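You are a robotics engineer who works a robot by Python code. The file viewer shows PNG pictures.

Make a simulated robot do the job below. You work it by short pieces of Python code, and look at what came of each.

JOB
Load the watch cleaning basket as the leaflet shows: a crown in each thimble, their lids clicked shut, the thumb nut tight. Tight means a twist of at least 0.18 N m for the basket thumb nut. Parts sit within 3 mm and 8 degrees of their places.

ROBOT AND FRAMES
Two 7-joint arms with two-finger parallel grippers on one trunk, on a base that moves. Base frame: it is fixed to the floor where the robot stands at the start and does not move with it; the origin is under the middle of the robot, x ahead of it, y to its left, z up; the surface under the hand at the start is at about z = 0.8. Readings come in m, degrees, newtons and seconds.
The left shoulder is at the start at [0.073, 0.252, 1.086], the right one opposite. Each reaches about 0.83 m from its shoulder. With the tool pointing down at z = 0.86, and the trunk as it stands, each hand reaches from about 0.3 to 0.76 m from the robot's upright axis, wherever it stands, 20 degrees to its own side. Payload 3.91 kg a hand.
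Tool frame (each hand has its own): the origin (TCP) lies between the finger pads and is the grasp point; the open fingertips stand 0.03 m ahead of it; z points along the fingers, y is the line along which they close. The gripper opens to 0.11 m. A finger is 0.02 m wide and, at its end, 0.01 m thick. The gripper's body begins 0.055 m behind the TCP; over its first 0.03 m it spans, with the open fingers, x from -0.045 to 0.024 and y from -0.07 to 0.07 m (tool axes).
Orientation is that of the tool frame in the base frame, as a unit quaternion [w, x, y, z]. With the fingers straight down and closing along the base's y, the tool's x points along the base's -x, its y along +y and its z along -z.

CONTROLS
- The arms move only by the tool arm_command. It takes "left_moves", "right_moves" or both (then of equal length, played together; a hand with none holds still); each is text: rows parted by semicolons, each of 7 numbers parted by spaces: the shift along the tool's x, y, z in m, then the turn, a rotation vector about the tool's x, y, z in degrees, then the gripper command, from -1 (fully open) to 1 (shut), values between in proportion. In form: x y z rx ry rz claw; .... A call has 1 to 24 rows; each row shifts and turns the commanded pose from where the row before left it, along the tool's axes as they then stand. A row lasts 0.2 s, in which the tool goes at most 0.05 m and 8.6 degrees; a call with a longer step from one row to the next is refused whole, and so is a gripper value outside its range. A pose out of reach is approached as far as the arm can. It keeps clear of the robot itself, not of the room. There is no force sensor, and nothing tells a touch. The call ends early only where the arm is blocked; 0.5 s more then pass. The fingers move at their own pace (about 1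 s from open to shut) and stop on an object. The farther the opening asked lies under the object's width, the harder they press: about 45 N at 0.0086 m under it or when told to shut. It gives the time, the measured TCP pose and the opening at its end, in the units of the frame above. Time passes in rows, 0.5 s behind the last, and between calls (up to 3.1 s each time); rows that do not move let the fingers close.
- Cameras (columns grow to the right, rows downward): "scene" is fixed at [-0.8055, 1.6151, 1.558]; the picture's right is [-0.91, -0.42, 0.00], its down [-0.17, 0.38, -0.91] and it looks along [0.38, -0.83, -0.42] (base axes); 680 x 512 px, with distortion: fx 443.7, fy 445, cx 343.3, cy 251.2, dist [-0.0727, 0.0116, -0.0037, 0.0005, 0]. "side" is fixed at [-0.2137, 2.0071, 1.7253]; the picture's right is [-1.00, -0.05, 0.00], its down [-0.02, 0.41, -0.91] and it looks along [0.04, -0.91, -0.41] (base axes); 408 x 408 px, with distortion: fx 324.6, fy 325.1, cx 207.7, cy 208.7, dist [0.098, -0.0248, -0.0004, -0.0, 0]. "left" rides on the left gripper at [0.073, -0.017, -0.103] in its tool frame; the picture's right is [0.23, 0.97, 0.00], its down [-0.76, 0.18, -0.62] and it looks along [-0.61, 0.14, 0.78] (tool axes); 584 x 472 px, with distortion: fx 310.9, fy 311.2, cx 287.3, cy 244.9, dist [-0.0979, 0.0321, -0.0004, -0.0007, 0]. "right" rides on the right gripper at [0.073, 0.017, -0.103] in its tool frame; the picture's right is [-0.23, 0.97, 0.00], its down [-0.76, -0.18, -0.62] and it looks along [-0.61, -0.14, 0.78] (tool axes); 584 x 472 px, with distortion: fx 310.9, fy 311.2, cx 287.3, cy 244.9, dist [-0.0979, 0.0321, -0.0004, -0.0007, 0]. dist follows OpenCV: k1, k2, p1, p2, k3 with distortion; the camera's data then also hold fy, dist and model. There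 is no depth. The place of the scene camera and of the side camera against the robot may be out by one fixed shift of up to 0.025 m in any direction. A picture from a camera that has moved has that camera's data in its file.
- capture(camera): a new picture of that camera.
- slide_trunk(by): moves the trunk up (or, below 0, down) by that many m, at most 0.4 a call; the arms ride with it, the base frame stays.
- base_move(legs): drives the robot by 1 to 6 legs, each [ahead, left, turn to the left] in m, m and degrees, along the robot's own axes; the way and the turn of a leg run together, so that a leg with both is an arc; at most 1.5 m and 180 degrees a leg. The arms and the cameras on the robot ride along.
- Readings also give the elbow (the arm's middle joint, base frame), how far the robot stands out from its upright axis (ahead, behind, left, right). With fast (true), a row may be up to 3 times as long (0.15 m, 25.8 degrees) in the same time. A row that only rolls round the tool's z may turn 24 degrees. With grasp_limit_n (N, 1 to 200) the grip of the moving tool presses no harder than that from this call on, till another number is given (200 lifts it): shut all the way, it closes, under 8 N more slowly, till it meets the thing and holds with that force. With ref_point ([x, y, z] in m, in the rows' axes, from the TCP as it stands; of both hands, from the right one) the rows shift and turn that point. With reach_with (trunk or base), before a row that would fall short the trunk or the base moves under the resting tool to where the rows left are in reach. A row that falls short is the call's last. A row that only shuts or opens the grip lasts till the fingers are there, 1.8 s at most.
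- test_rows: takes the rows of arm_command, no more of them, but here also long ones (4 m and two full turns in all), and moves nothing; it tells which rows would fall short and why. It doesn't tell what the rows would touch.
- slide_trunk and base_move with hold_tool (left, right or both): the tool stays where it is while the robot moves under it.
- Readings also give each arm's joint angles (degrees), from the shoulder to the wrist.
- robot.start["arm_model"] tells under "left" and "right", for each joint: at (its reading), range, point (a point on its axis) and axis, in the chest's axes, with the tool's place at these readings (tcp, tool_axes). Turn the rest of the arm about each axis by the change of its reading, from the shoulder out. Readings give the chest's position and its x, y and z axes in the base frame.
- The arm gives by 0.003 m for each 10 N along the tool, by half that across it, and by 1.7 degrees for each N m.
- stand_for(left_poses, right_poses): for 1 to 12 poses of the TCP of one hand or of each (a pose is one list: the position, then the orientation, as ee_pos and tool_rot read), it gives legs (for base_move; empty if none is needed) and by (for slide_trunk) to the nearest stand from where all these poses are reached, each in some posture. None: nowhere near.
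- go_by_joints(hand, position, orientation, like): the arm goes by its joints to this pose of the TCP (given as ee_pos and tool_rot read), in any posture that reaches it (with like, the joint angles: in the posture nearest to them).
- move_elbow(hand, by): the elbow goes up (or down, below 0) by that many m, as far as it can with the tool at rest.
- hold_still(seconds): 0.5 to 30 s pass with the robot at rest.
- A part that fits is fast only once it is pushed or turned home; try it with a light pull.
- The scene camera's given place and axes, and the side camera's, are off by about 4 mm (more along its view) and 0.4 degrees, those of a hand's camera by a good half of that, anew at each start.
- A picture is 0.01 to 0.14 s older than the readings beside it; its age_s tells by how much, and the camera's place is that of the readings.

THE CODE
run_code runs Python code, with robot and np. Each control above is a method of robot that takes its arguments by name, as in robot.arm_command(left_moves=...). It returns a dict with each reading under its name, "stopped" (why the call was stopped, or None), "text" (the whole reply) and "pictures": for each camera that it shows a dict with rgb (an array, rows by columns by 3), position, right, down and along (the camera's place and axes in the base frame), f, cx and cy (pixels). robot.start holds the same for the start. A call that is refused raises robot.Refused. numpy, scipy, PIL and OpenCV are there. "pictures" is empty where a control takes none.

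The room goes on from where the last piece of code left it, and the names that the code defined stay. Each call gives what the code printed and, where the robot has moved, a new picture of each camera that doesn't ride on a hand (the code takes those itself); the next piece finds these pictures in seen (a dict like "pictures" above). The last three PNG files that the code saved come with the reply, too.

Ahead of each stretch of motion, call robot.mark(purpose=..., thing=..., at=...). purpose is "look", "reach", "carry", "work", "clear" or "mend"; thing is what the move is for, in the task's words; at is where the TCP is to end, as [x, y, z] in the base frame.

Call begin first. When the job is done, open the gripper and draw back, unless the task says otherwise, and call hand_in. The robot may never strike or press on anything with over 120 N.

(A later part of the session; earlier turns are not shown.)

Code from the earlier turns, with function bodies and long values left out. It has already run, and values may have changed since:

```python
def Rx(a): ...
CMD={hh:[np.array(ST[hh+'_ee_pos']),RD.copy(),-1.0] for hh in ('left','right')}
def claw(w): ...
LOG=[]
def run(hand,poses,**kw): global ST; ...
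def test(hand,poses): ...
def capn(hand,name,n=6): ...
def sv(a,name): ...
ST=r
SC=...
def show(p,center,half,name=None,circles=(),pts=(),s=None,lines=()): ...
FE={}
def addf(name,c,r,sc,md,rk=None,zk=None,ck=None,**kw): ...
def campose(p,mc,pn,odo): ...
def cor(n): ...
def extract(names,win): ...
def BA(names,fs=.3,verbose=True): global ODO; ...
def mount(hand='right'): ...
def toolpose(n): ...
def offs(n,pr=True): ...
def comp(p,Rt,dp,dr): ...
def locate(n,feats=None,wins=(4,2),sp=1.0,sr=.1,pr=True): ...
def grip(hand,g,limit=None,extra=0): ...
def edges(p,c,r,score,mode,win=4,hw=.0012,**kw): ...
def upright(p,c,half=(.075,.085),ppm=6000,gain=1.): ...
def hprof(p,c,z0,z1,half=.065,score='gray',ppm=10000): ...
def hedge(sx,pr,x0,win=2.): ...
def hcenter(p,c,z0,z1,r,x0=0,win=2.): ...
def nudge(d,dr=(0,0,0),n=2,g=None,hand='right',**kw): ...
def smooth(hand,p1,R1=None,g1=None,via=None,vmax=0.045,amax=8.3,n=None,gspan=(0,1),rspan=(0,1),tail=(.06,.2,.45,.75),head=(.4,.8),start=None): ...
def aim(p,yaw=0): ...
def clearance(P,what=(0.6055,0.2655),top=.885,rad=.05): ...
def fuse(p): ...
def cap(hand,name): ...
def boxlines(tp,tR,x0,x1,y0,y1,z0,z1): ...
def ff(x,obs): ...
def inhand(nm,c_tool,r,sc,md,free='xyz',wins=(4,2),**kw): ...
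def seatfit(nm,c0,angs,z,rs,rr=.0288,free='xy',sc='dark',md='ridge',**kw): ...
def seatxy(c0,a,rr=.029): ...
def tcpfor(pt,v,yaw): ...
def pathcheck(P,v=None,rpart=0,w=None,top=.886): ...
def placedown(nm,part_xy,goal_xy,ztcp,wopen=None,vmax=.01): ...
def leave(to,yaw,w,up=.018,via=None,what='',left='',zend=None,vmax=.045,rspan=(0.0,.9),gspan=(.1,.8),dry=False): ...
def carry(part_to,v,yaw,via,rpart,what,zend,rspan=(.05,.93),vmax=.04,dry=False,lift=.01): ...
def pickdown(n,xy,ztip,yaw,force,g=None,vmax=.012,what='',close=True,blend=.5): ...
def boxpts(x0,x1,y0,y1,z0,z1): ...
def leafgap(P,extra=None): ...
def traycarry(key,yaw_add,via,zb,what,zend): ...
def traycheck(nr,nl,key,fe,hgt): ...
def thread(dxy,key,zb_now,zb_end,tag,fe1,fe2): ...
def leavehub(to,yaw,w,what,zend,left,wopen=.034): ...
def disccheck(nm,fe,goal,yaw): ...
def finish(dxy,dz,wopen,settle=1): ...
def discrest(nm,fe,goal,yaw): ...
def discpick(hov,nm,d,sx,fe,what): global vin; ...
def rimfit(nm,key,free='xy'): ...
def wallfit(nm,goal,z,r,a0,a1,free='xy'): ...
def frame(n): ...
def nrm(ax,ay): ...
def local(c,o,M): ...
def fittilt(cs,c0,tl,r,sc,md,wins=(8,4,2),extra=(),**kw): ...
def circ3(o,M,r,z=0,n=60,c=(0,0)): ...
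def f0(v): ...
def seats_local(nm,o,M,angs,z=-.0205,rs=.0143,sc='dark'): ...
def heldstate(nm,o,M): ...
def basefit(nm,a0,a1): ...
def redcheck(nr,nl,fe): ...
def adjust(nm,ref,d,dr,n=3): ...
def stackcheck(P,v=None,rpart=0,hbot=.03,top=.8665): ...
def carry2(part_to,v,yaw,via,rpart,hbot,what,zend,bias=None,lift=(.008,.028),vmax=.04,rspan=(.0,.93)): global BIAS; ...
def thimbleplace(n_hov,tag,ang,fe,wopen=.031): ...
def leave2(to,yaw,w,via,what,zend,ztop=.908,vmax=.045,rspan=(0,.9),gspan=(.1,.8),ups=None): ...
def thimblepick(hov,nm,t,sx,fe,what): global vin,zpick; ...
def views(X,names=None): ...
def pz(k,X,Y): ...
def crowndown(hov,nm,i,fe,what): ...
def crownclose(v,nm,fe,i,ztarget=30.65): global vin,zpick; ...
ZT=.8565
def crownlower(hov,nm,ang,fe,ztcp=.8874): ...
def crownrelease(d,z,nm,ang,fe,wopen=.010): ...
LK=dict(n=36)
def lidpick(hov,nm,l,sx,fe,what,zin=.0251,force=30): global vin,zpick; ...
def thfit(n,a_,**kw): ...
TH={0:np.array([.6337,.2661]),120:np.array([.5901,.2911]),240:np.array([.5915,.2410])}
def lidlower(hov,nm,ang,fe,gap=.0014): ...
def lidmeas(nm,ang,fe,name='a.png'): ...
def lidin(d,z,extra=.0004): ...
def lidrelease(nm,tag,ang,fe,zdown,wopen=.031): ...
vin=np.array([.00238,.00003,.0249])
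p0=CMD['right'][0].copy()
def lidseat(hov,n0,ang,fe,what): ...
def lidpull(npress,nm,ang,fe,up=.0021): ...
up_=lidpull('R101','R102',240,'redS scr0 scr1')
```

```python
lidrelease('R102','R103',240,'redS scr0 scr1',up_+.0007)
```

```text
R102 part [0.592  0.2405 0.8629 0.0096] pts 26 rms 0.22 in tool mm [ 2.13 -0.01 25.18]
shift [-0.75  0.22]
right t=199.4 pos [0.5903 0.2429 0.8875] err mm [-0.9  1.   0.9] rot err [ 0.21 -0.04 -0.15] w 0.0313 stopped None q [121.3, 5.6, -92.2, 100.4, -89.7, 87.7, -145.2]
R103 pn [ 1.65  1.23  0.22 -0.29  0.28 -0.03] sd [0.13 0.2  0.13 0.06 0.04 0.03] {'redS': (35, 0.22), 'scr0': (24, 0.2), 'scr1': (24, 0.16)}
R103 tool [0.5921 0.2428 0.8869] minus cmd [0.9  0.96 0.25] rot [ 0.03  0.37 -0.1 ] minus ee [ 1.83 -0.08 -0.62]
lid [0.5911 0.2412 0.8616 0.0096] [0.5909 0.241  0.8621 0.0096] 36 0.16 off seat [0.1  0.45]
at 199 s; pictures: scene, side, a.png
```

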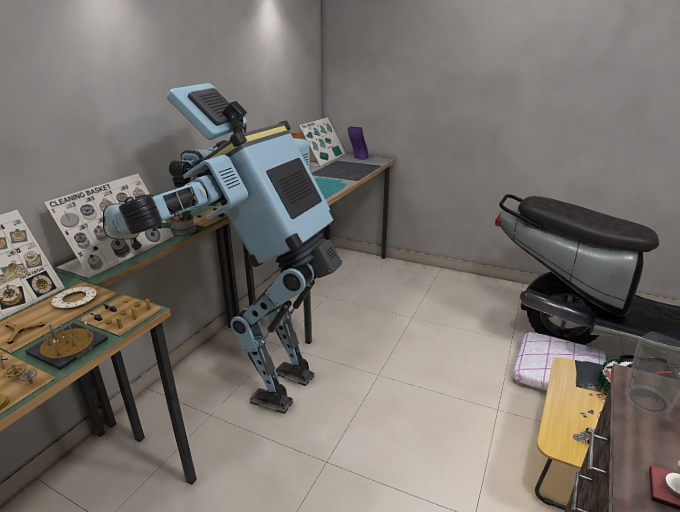

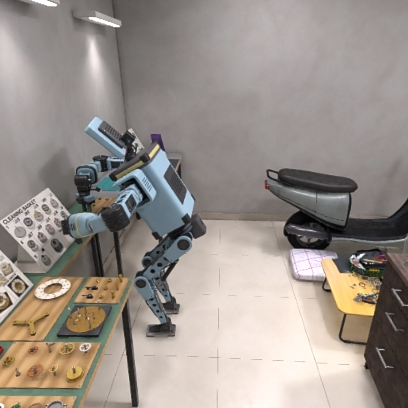

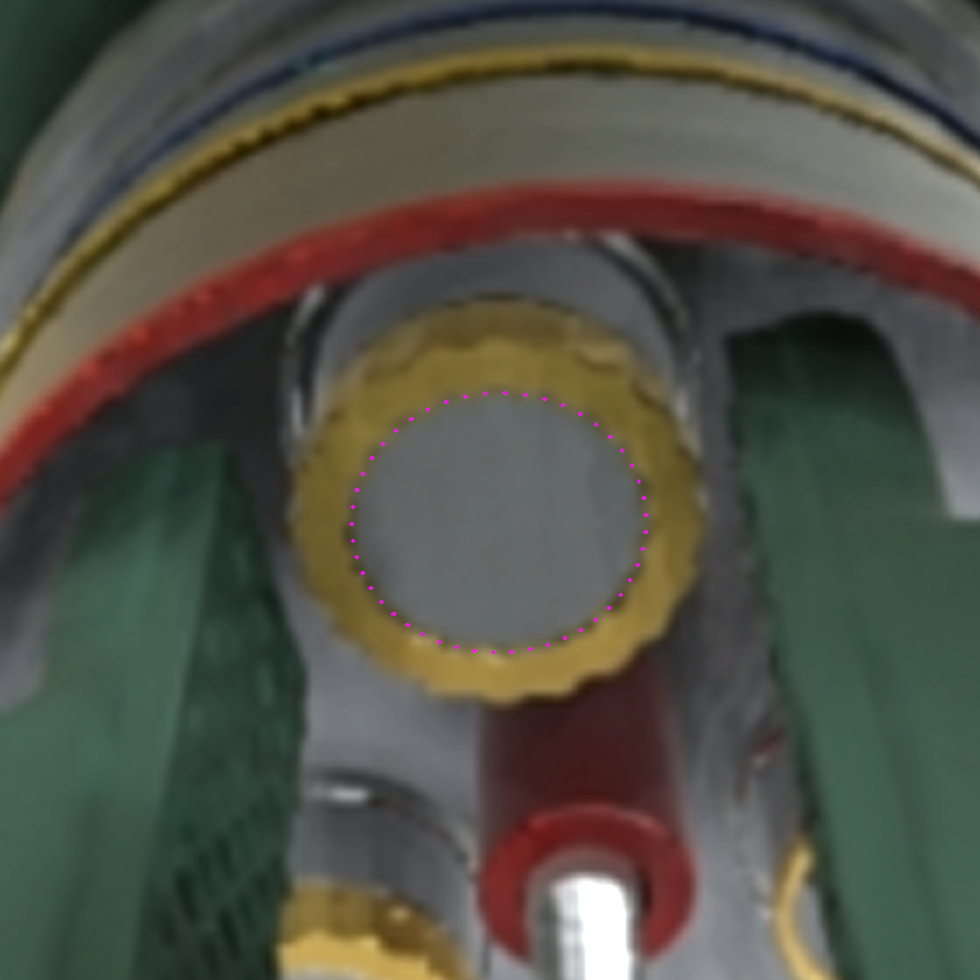

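```python
l2=FE['lid2']['x'].copy()
r=leave2([l2[0]+.0015,l2[1],.853],0,.036,[[.59,.19,.924],[.606,-.10,.91]],'third lid',.837,ztop=.907,ups=(.006,.020),gspan=(.4,.41))
capn('right','R104',4);locate('R104','lid2 scr2 scr3')
show(cor('R104'),(292,236),236,'a.png',s=2,circles=[l2])
```

```text
rows 14 least gap to spindle mm 19.0
least height over the rim mm 12.1
least gap to leaflet mm 88.2
[[0.591, 0.242, 0.893], [0.591, 0.242, 0.907], [0.591, 0.213, 0.912], [0.593, 0.172, 0.914], [0.594, 0.13, 0.913], [0.596, 0.089, 0.911], [0.598, 0.048, 0.908], [0.6, 0.006, 0.903], [0.602, -0.034, 0.895], [0.604, -0.074, 0.885], [0.605, -0.103, 0.873], [0.606, -0.118, 0.862], [0.606, -0.123, 0.856], [0.606, -0.124, 0.853]]
right t=202.5 pos [ 0.6058 -0.1244  0.8539] err mm [-0.1  0.1  0.4] rot err [0.16 0.34 0.19] w 0.0362 stopped None q [118.5, 67.2, -94.9, 122.6, -94.3, 84.7, -124.7]
R104 pn [ 1.    0.29  0.3   0.07  0.08 -0.07] sd [0.18 0.24 0.17 0.09 0.07 0.04] {'lid2': (36, 0.11), 'scr2': (24, 0.21), 'scr3': (17, 0.13)}
R104 tool [ 0.6067 -0.1235  0.8535] minus cmd [ 0.81  0.96 -0.04] rot [0.15 0.33 0.23] minus ee [ 0.93  0.86 -0.44]
at 203 s; pictures: scene, side, a.png
```

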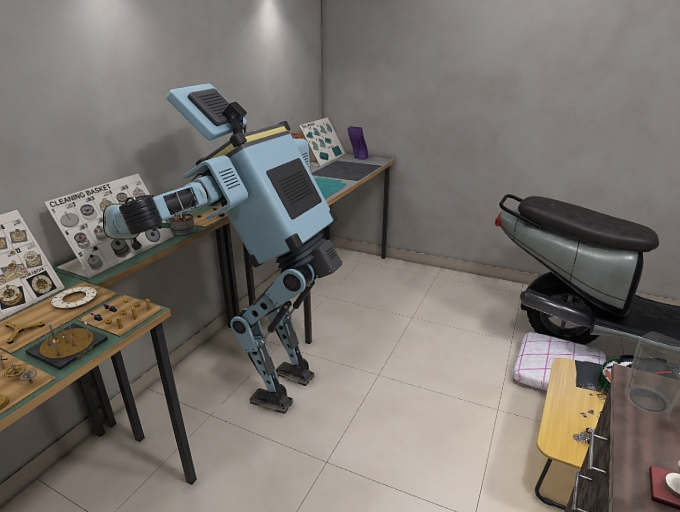

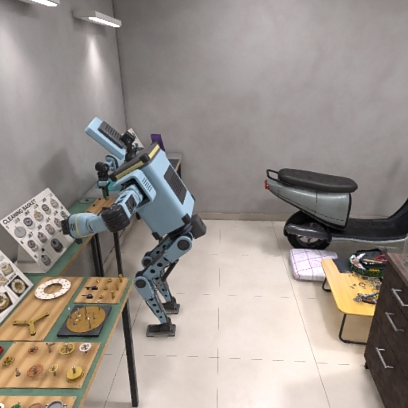

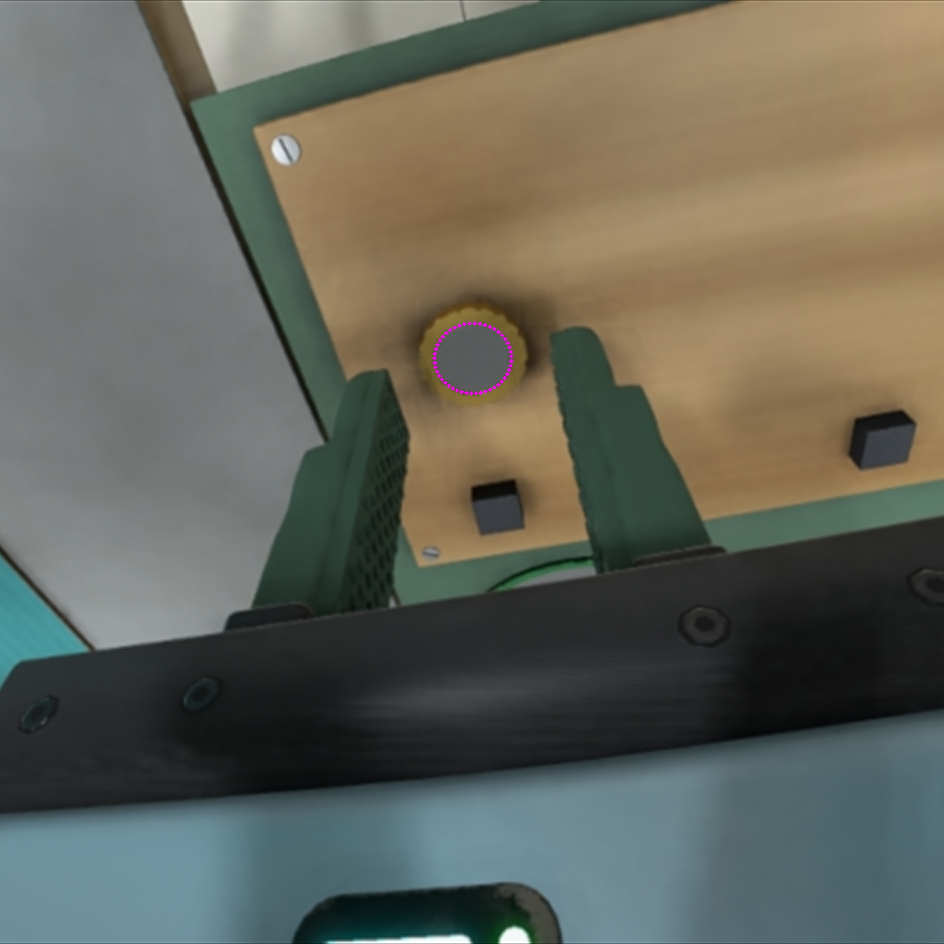

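```python
lidpick('R104','R105',l2,.0015,'lid2 scr2 scr3','third lid',zin=.0252)
```

```text
right t=203.4 pos [ 0.6067 -0.124   0.8368] err mm [ 1.1  0.7 -0.4] rot err [ 0.44  0.05 -0.19] w 0.0362 stopped None q [117.4, 67.1, -97.1, 122.5, -96.6, 81.8, -124.0]
R105 pn [-0.1   0.24  0.56  0.03 -0.01 -0.04] sd [0.23 0.24 0.15 0.09 0.09 0.06] {'lid2': (36, 0.1), 'scr2': (24, 0.17)}
R105 tool [ 0.6062 -0.1236  0.8374] minus cmd [0.6  1.16 0.12] rot [ 0.4  -0.05 -0.07] minus ee [-0.46  0.45  0.55]
lid top in tool [ 1.42 -0.38 25.42]
right t=204.3 pos [ 0.6066 -0.1241  0.8367] err mm [ 1.   0.6 -0.5] rot err [ 0.44  0.05 -0.19] w 0.0253 stopped None q [117.4, 67.2, -97.1, 122.5, -96.7, 81.8, -124.0]
R105b pn [ 0.06 -0.28 -1.33  0.01  0.01 -0.  ] sd [0.25 0.32 0.7  0.1  0.1  0.1 ] {'scr2': (24, 0.09)}
R105b tool [ 0.6063 -0.1242  0.8354] minus cmd [ 0.64  0.53 -1.88] rot [ 0.37 -0.04 -0.05] minus ee [-0.32 -0.08 -1.35]
R105b part [ 0.6041 -0.1237  0.8119  0.0096] pts 26 rms 0.18 in tool mm [ 2.24  0.33 23.42]
R105b part [ 0.605  -0.124   0.8104  0.0096] pts 26 rms 0.27 in tool mm [ 1.39  0.03 24.99]
at 204 s; pictures: scene, side, a.png
```

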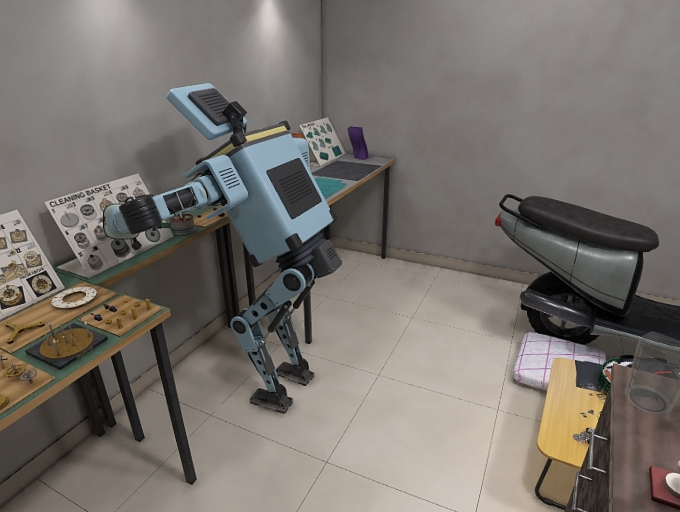

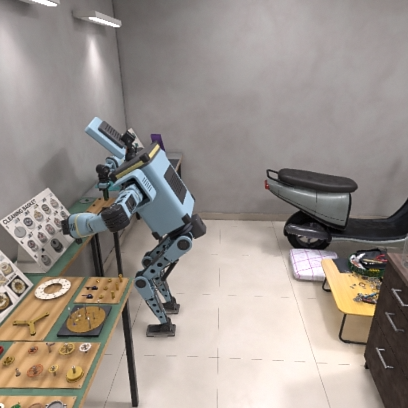

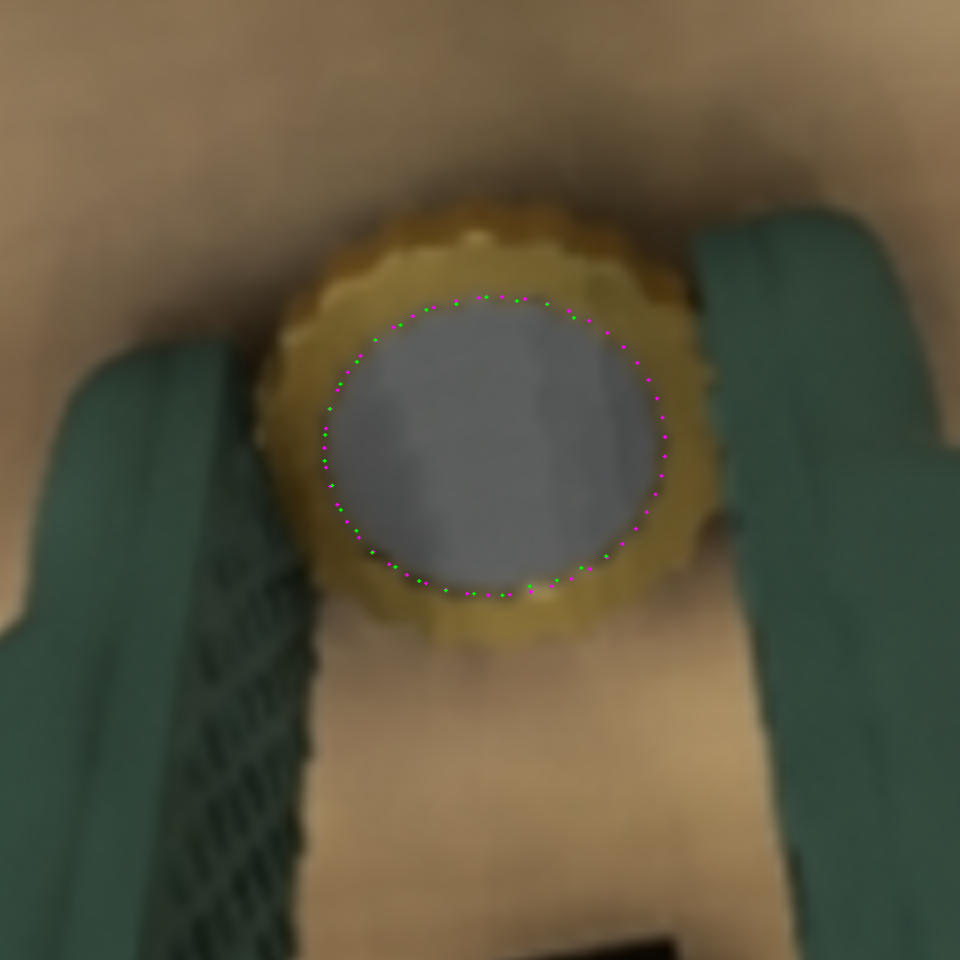

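```python
x,vin,_=inhand('R105b',[.0013,0,.02525],.00964,'yel','in',free='xy',**LK)
p0=CMD['right'][0].copy()
r=carry2(np.r_[TH[120],.881],vin,-60,[p0+[0,.005,.10],[.585,.15,.93],[.575,.305,.958]],.0137,.033,'third lid',.886,vmax=.04,bias=(.0012,.0008,-.0015))
capn('right','R106',4);locate('R106','redS scr0')
x,v_,E=inhand('R106',vin,.00964,'yel','in',free='xy',**LK)
print('th120',thfit('R106',120,a0=50,a1=190),TH[120])
show(cor('R106'),(292,200),120,'a.png',s=4,circles=[FE[f'th{a_}']['x'] for a_ in(120,)])
```

```text
R105b part [ 0.6051 -0.1241  0.8101  0.0096] pts 26 rms 0.25 in tool mm [ 1.26 -0.02 25.25]
rows 17 least gap to spindle mm 10.9
least height over the rim mm 35.6
least gap to leaflet mm 39.3
[[0.606, -0.125, 0.845], [0.606, -0.125, 0.865], [0.605, -0.112, 0.887], [0.602, -0.079, 0.904], [0.6, -0.043, 0.914], [0.597, -0.007, 0.921], [0.595, 0.03, 0.926], [0.592, 0.066, 0.93], [0.59, 0.103, 0.933], [0.588, 0.14, 0.935], [0.586, 0.177, 0.936], [0.584, 0.214, 0.936], [0.583, 0.251, 0.934], [0.584, 0.278, 0.928], [0.587, 0.29, 0.917], [0.589, 0.29, 0.91], [0.59, 0.289, 0.908]]
right t=208.1 pos [0.5909 0.2894 0.909 ] err mm [1.4 0.2 1.3] rot err [ 0.31 -0.01  0.1 ] w 0.0253 stopped None q [125.7, -2.4, -92.5, 92.2, -85.2, 86.8, -25.9]
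R106 pn [-0.05 -0.29 -0.45 -0.05  0.07 -0.01] sd [0.21 0.17 0.24 0.06 0.08 0.06] {'redS': (41, 0.13), 'scr0': (12, 0.09)}
R106 tool [0.5911 0.2891 0.9081] minus cmd [ 1.53 -0.08  0.4 ] rot [0.25 0.   0.02] minus ee [ 0.18 -0.26 -0.85]
R106 part [0.5905 0.2903 0.8829 0.0096] pts 26 rms 0.15 in tool mm [ 1.24  0.04 25.25]
th120 (array([0.5901, 0.2909]), 72, np.float64(0.1)) [0.5901 0.2911]
at 208 s; pictures: scene, side, a.png
```

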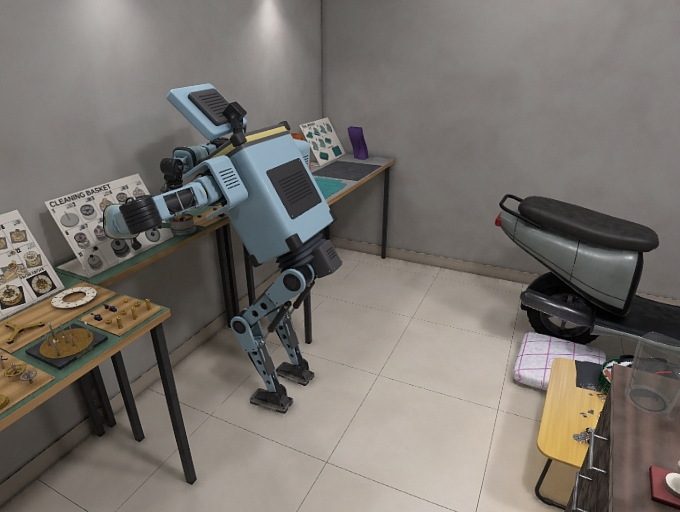

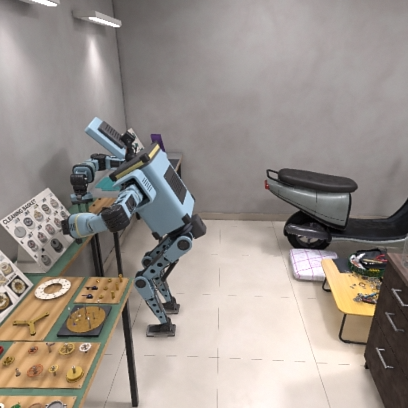

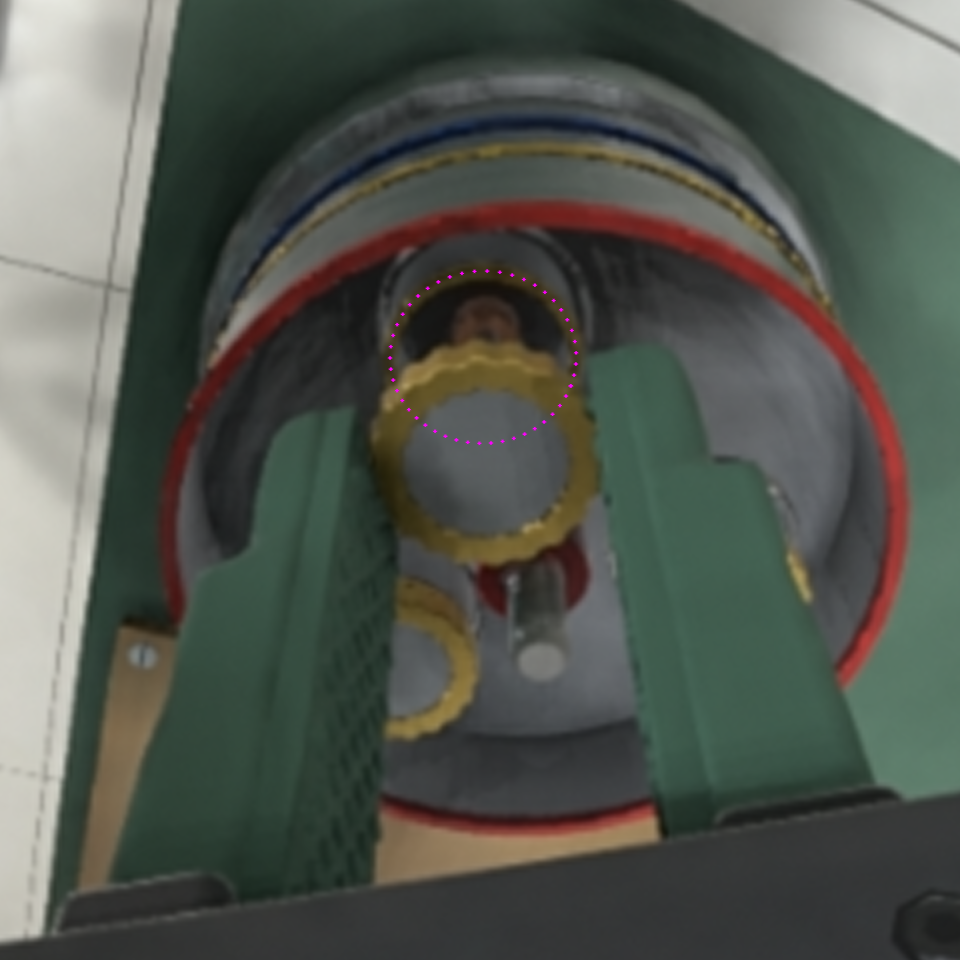

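```python
TH[120]=np.array([.5901,.2910])
lidseat('R106',107,120,'redS scr0','third lid')
```

```text
right t=209.0 pos [0.5893 0.2901 0.8902] err mm [ 0.   0.3 -0.4] rot err [ 0.31 -0.01  0.1 ] w 0.0253 stopped None q [124.2, -2.7, -94.0, 92.0, -86.8, 85.5, -25.7]
R107 pn [ 0.67  0.24  0.31 -0.03  0.07 -0.04] sd [0.17 0.14 0.22 0.06 0.07 0.06] {'redS': (37, 0.11), 'scr0': (10, 0.03)}
R107 tool [0.5906 0.2905 0.8906] minus cmd [1.33 0.64 0.05] rot [0.31 0.09 0.06] minus ee [1.28 0.38 0.4 ]
R107 part [0.59   0.2917 0.8654 0.0096] pts 26 rms 0.16 in tool mm [ 1.24  0.06 25.25]
to go [ 0.13 -0.71] plug over rim mm 1.25 tilt [-0.09  0.26]
right t=210.4 pos [0.5893 0.2898 0.8861] err mm [-0.1  0.7 -0.3] rot err [ 0.31 -0.01  0.1 ] w 0.0253 stopped None q [123.9, -2.7, -94.3, 92.0, -87.2, 85.3, -25.7]
R108 pn [ 0.92  0.45  0.33 -0.09  0.06  0.02] sd [0.17 0.14 0.22 0.06 0.08 0.06] {'redS': (36, 0.16), 'scr0': (10, 0.09)}
R108 tool [0.5906 0.2901 0.8869] minus cmd [1.24 0.99 0.53] rot [ 0.19 -0.01  0.03] minus ee [1.32 0.33 0.83]
R108 part [0.5901 0.2913 0.8617 0.0096] pts 26 rms 0.21 in tool mm [ 1.23  0.06 25.25]
R108 part [0.5901 0.2908 0.8608 0.0096] pts 26 rms 0.2 in tool mm [ 0.77 -0.11 26.11]
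lid top over rim mm 5.18 4.32 off [-0.04  0.29] cmd z 0.8864 tilt [0.01 0.14]
right t=211.1 pos [0.5891 0.2899 0.8858] err mm [-0.3  0.8  4.9] rot err [ 0.4  -0.07  0.01] w 0.0253 stopped None q [123.8, -2.7, -94.3, 92.1, -87.3, 85.2, -25.6]
R109 pn [ 0.98  0.43  0.5  -0.08  0.08 -0.01] sd [0.16 0.14 0.21 0.06 0.08 0.06] {'redS': (36, 0.12), 'scr0': (10, 0.06)}
R109 tool [0.5905 0.2902 0.8867] minus cmd [1.09 1.03 5.77] rot [ 0.28 -0.12  0.02] minus ee [1.37 0.27 0.87]
R109 part [0.5899 0.2913 0.8614 0.0096] pts 26 rms 0.21 in tool mm [ 1.22  0.04 25.25]
R109 part [0.59   0.291  0.8609 0.0096] pts 26 rms 0.2 in tool mm [ 0.93 -0.06 25.8 ]
lid top over rim mm 4.92 4.37 off [-0.15  0.35] cmd z 0.8809 tilt [0.12 0.23]
at 211 s; pictures: scene, side, a.png, b.png
```

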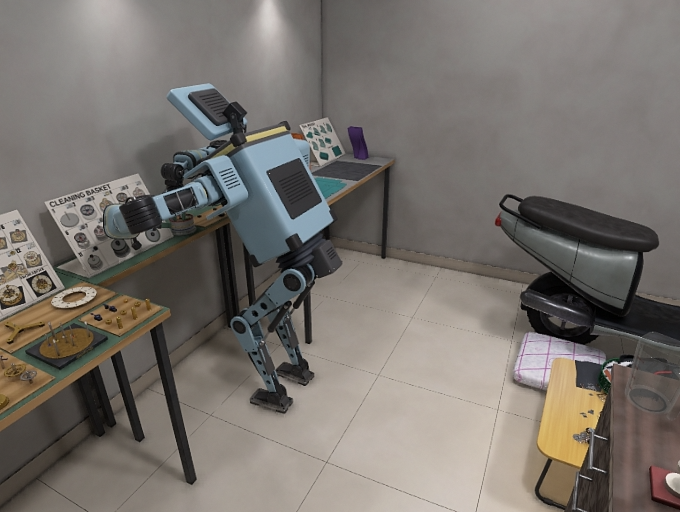

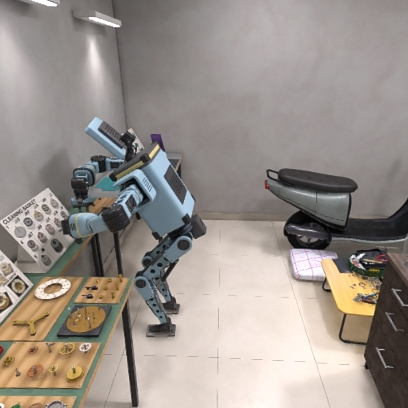

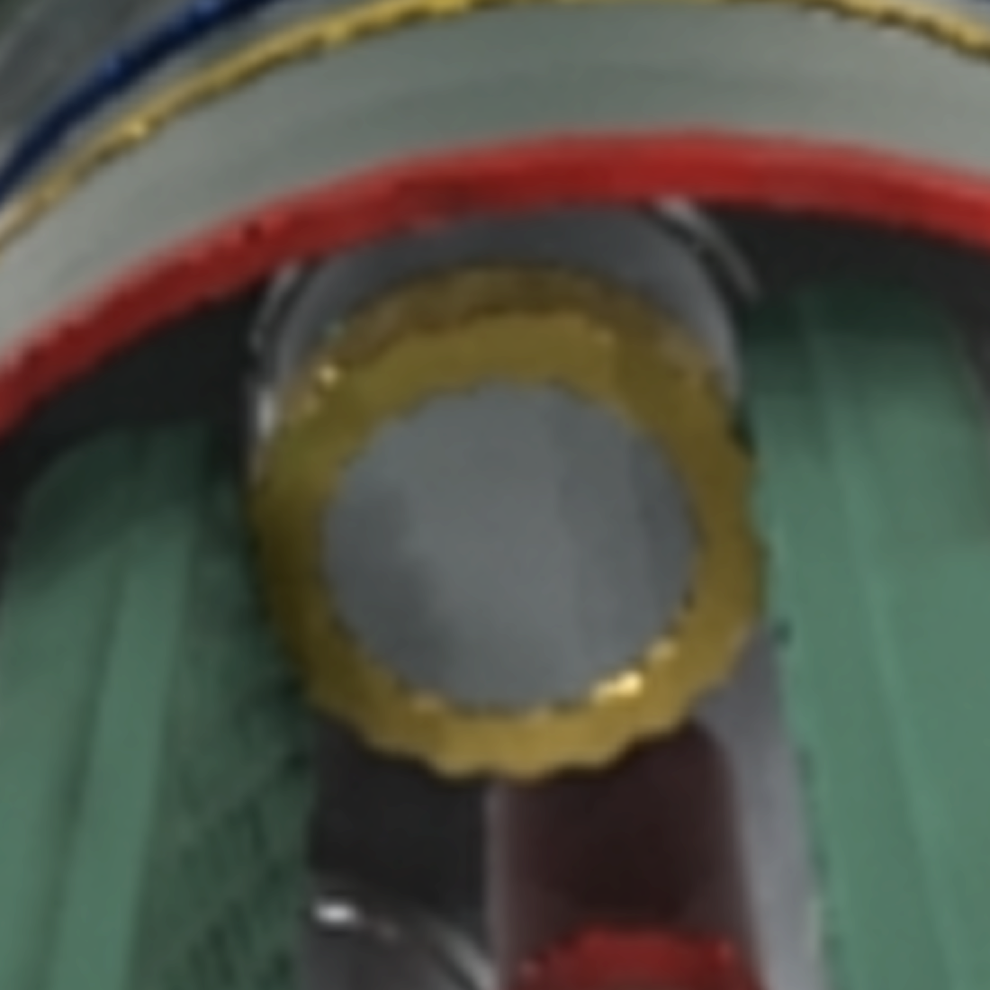

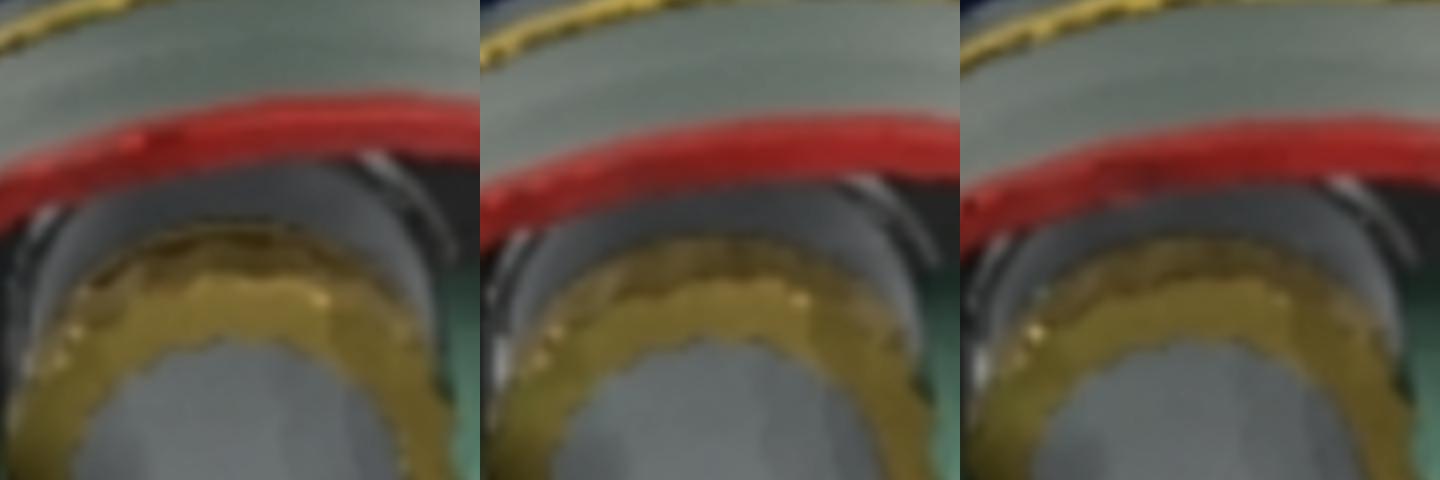

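```python
up_=lidpull('R109','R110',120,'redS scr0',up=.0023)
```

```text
right t=211.9 pos [0.5911 0.2894 0.8884] err mm [ 1.7  0.3 -0.7] rot err [0.36 0.08 0.1 ] w 0.0253 stopped None q [124.0, -2.7, -94.1, 92.1, -87.0, 85.4, -25.7]
R110 pn [-0.72  0.46  0.34 -0.06  0.09 -0.03] sd [0.17 0.14 0.22 0.06 0.07 0.06] {'redS': (37, 0.12), 'scr0': (10, 0.06)}
R110 tool [0.5905 0.2902 0.8888] minus cmd [ 1.12  1.01 -0.3 ] rot [0.32 0.07 0.1 ] minus ee [-0.6   0.75  0.37]
R110 part [0.5899 0.2913 0.8635 0.0096] pts 26 rms 0.21 in tool mm [ 1.21  0.05 25.25]
R110 part [0.59   0.2911 0.8631 0.0096] pts 26 rms 0.23 in tool mm [ 0.99 -0.02 25.65]
lid top over rim mm 7.03 6.62 off [-0.19  0.34] cmd z 0.8891 tilt [-0.07  0.27]
risen mm 2.1
at 212 s; pictures: scene, side, a.png, b.png
```

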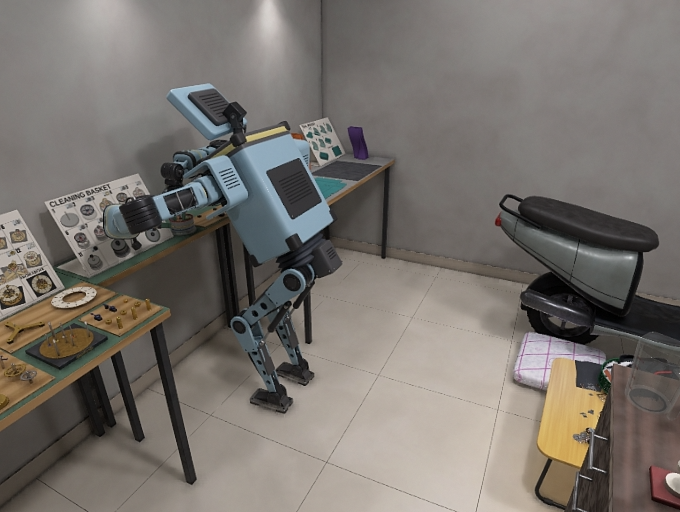

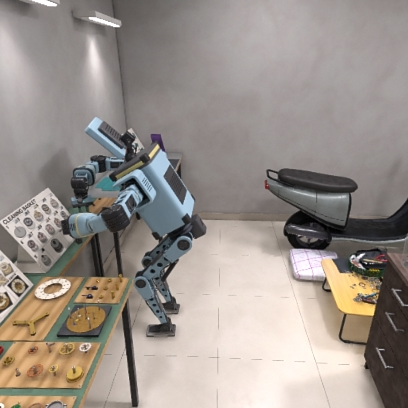

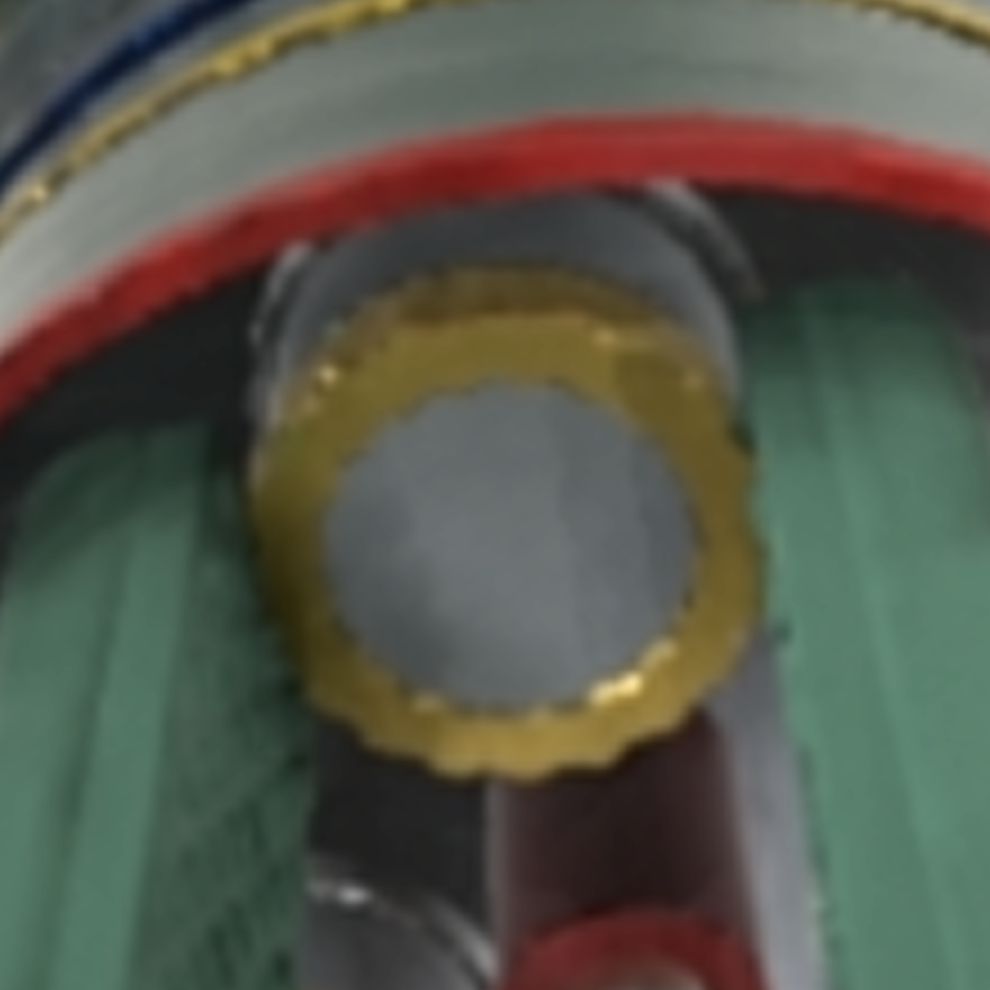

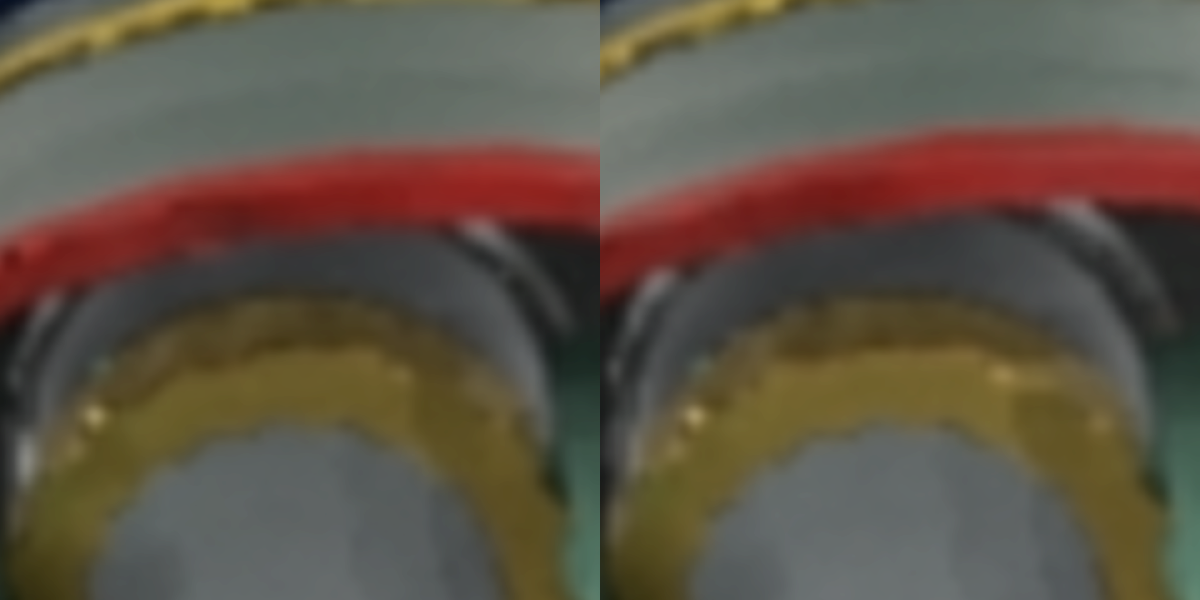

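```python
lidrelease('R110','R111',120,'redS scr0',up_+.0005)
print(FE['grn'],FE['grnhub'],SC.keys())
print(views(FE['grnhub']['x'][:3]))
```

```text
R110 part [0.59   0.2911 0.8631 0.0096] pts 26 rms 0.23 in tool mm [ 0.99 -0.02 25.65]
shift [ 0.4  -0.09]
right t=213.0 pos [0.5909 0.2907 0.8862] err mm [ 1.1  1.6 -0.3] rot err [0.36 0.08 0.1 ] w 0.0313 stopped None q [123.8, -2.6, -94.2, 92.2, -87.2, 85.3, -25.7]
R111 pn [-0.26 -0.77  0.6  -0.    0.02 -0.01] sd [0.25 0.22 0.24 0.1  0.09 0.1 ] {'redS': (35, 0.1)}
R111 tool [0.5909 0.2893 0.8869] minus cmd [1.16 0.23 0.41] rot [ 0.25  0.09 -0.05] minus ee [ 0.05 -1.41  0.67]
lid [0.5902 0.2905 0.8616 0.0096] [0.5902 0.2902 0.8612 0.0096] 36 0.14 off seat [-0.35 -0.53]
{'x': array([ 0.7438, -0.1099,  0.8005,  0.0492]), 'sc': 'cg', 'md': 'in', 'rk': 'grn', 'zk': 'grn', 'ck': 'grn', 'kw': {}} {'x': array([ 0.7438, -0.1099,  0.8075,  0.0042]), 'sc': 'max', 'md': 'in', 'rk': 'bore', 'zk': 'grnhub', 'ck': 'grn', 'kw': {'n': 24}} dict_keys(['gray', 'red', 'blue', 'yel', 'grn', 'R', 'G', 'B', 'nR', 'nB', 'dark', 'max', 'cb', 'cr', 'cy', 'cg'])
[('R1', 0.5, 33, 240, 210), ('R2', 0.244, 41, 116, 204), ('R3', 0.204, 51, 68, 243), ('R11', 0.361, 65, 24, 331)]
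at 213 s; pictures: scene, side, a.png
```

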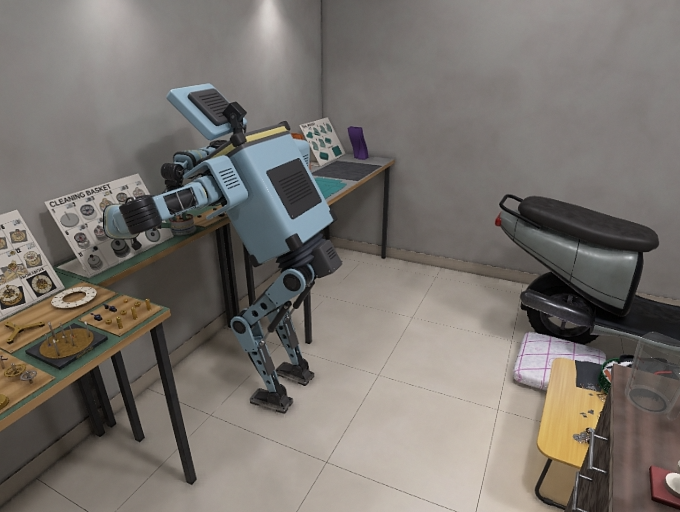

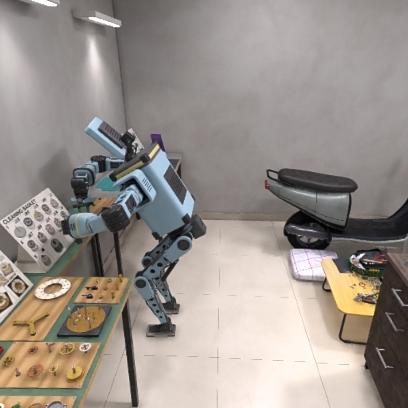

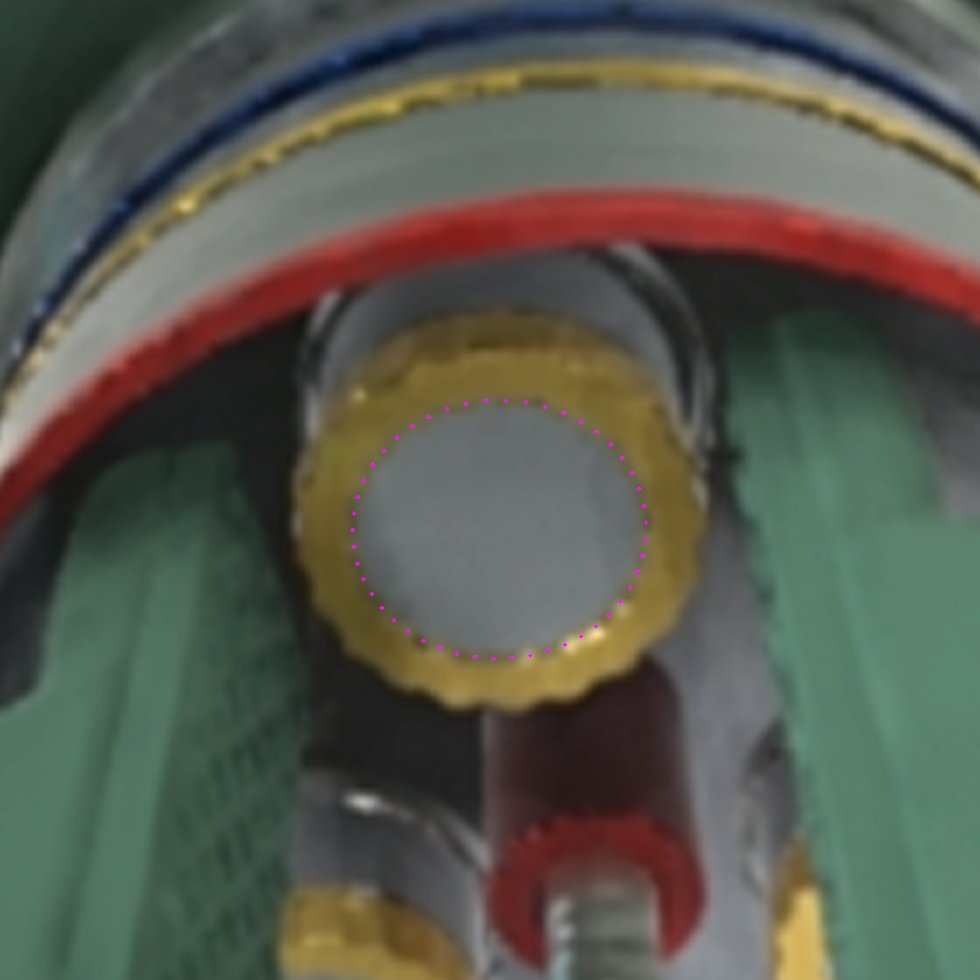

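```python
G=FE['grnhub']['x'][:3].copy()
ims=[show(cor(n),G,90,None,s=5) for n in('R2','R3')];sv(np.hstack(ims),'a.png')
ims=[]
for n in('R3','R11'):
    p=cor(n);d=G-p['position'];d[2]=0;d/=np.linalg.norm(d)
    im,e=upright(p,G-d*.011,half=(.03,.02),ppm=12000,gain=1.3);ims.append(im)
sv(np.hstack(ims),'b.png')
for i,(hd,c_,rd) in enumerate(LOG):
    if hd=='right' and c_[0][0]>.72: print(i,c_[0].round(4),round(float(c_[2]),2),round(rd['right_width'],4),np.round(rd.get('right_elbow',[0]),3))
print(ST.keys())
```

```text
2 [0.735 0.018 0.89 ] 0.35 0.0356 [ 0.544 -0.229  1.093]
3 [0.7423 0.0166 0.8359] 0.49 0.0282 [ 0.55  -0.216  1.065]
4 [0.7423 0.0166 0.8359] 1.0 0.0145 [ 0.55  -0.216  1.065]
24 [0.7325 0.258  0.872 ] 0.42 0.0323 [ 0.585 -0.012  1.072]
25 [0.7329 0.2606 0.8358] 1.0 0.0141 [ 0.583 -0.007  1.054]
49 [0.7408 0.1365 0.8785] 0.42 0.0331 [ 0.585 -0.128  1.069]
50 [0.7412 0.1368 0.8394] 1.0 0.0145 [ 0.581 -0.123  1.046]
dict_keys(['stopped', 'text', 'time_s', 'left_ee_pos', 'left_tool_rot', 'left_width', 'left_joint angles', 'left_elbow', 'right_ee_pos', 'right_tool_rot', 'right_width', 'right_joint angles', 'right_elbow', "right joints allow a turn about the tool's z of", 'trunk travel left (down, up)', 'robot x, y, heading', 'stands out', 'chest position', 'chest axes', 'pictures'])
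at 213 s; pictures: a.png, b.png
```

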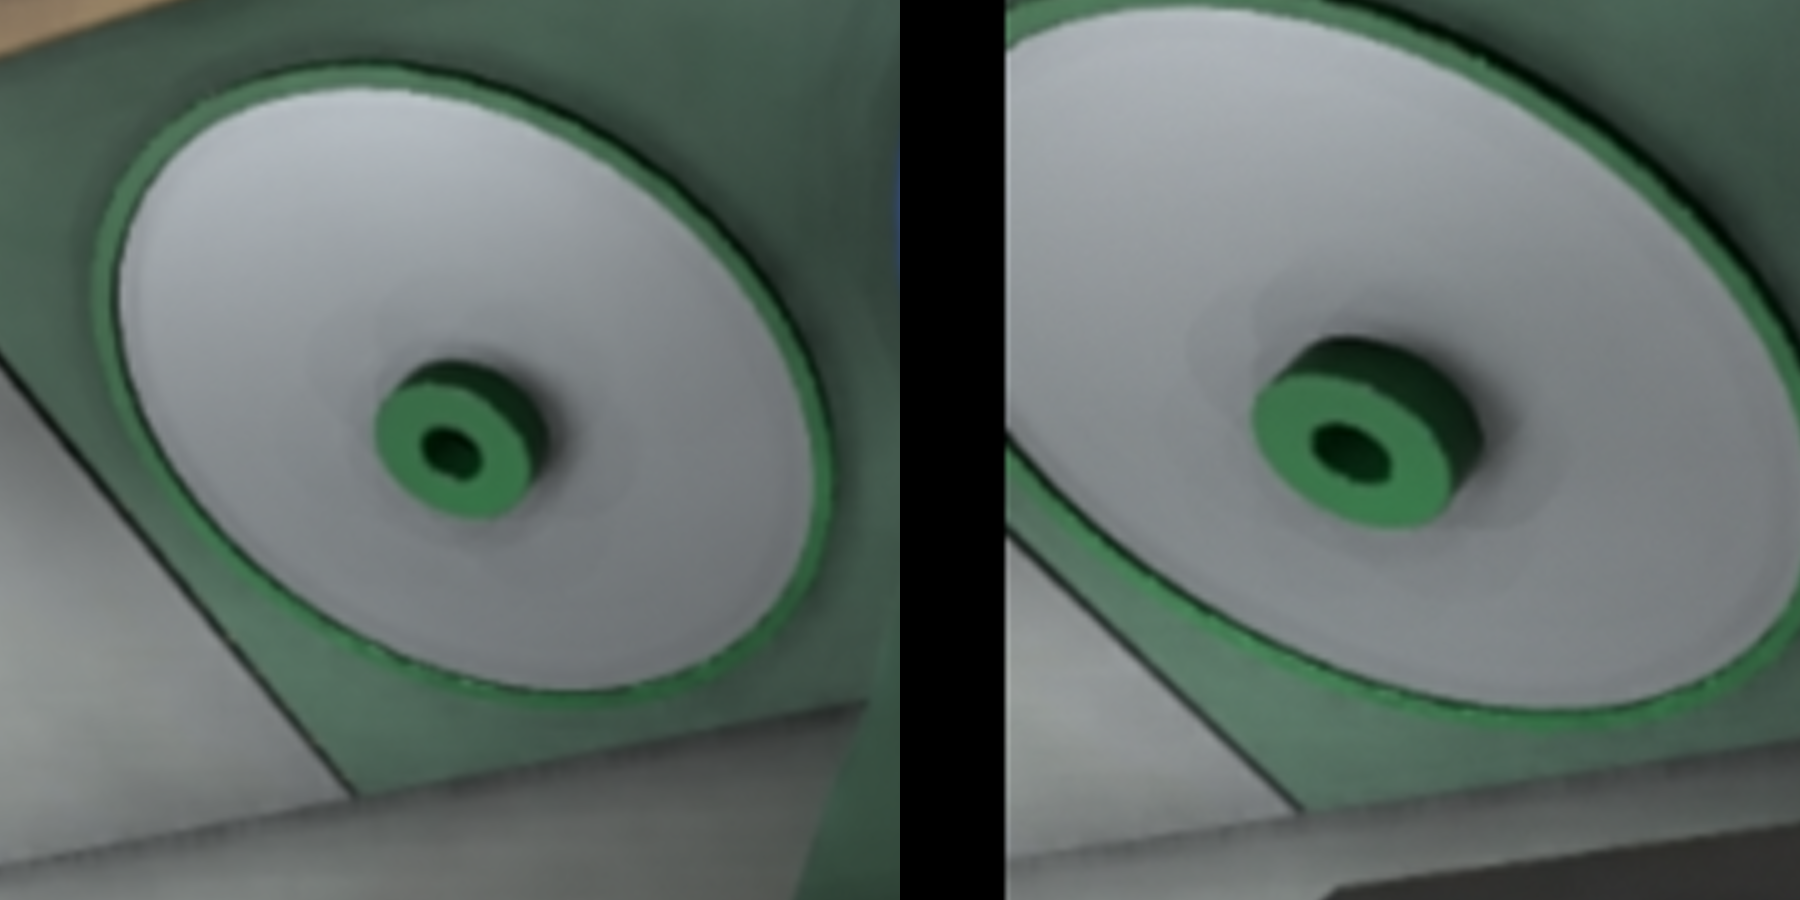

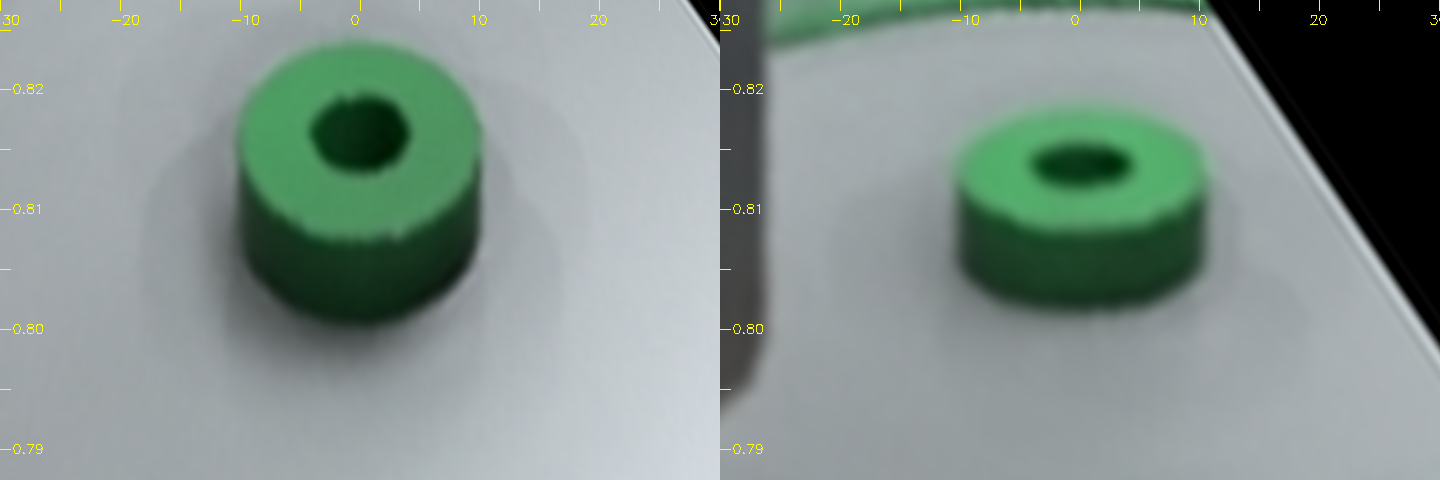

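```python
ph,Rh=aim([G[0],G[1],.832],0);test('right',[(CMD['right'][0]+[0,0,.04],CMD['right'][1],CMD['right'][2]),(ph+[0,0,.04],Rh,0.4),(ph,Rh,.4)])
p,Rm,g=CMD['right'];ph,Rh=aim([G[0]-.001,G[1],.852],0)
P0=[(p+[0,0,u],Rm,g) for u in(.007,.028)]
P=P0+smooth('right',ph,Rh,claw(.031),via=[[.592,.285,.965],[.735,-.08,.93]],start=P0[-1],head=(.7,),vmax=.045,rspan=(0,.8))
pathcheck(P);stackcheck(P);leafgap(P);print([q[0].round(3).tolist() for q in P]);test('right',P)
```

```text
every row is in reach
rows 15 least gap to spindle mm 10.8
least height over the rim mm 40.8
least gap to leaflet mm 30.6
[[0.59, 0.289, 0.893], [0.59, 0.289, 0.914], [0.599, 0.266, 0.931], [0.615, 0.225, 0.937], [0.631, 0.183, 0.938], [0.648, 0.142, 0.936], [0.664, 0.1, 0.932], [0.68, 0.059, 0.925], [0.695, 0.018, 0.917], [0.711, -0.023, 0.906], [0.726, -0.063, 0.891], [0.736, -0.09, 0.876], [0.741, -0.105, 0.862], [0.742, -0.11, 0.855], [0.742, -0.111, 0.852]]
every row is in reach
at 213 s; pictures: scene, side
```

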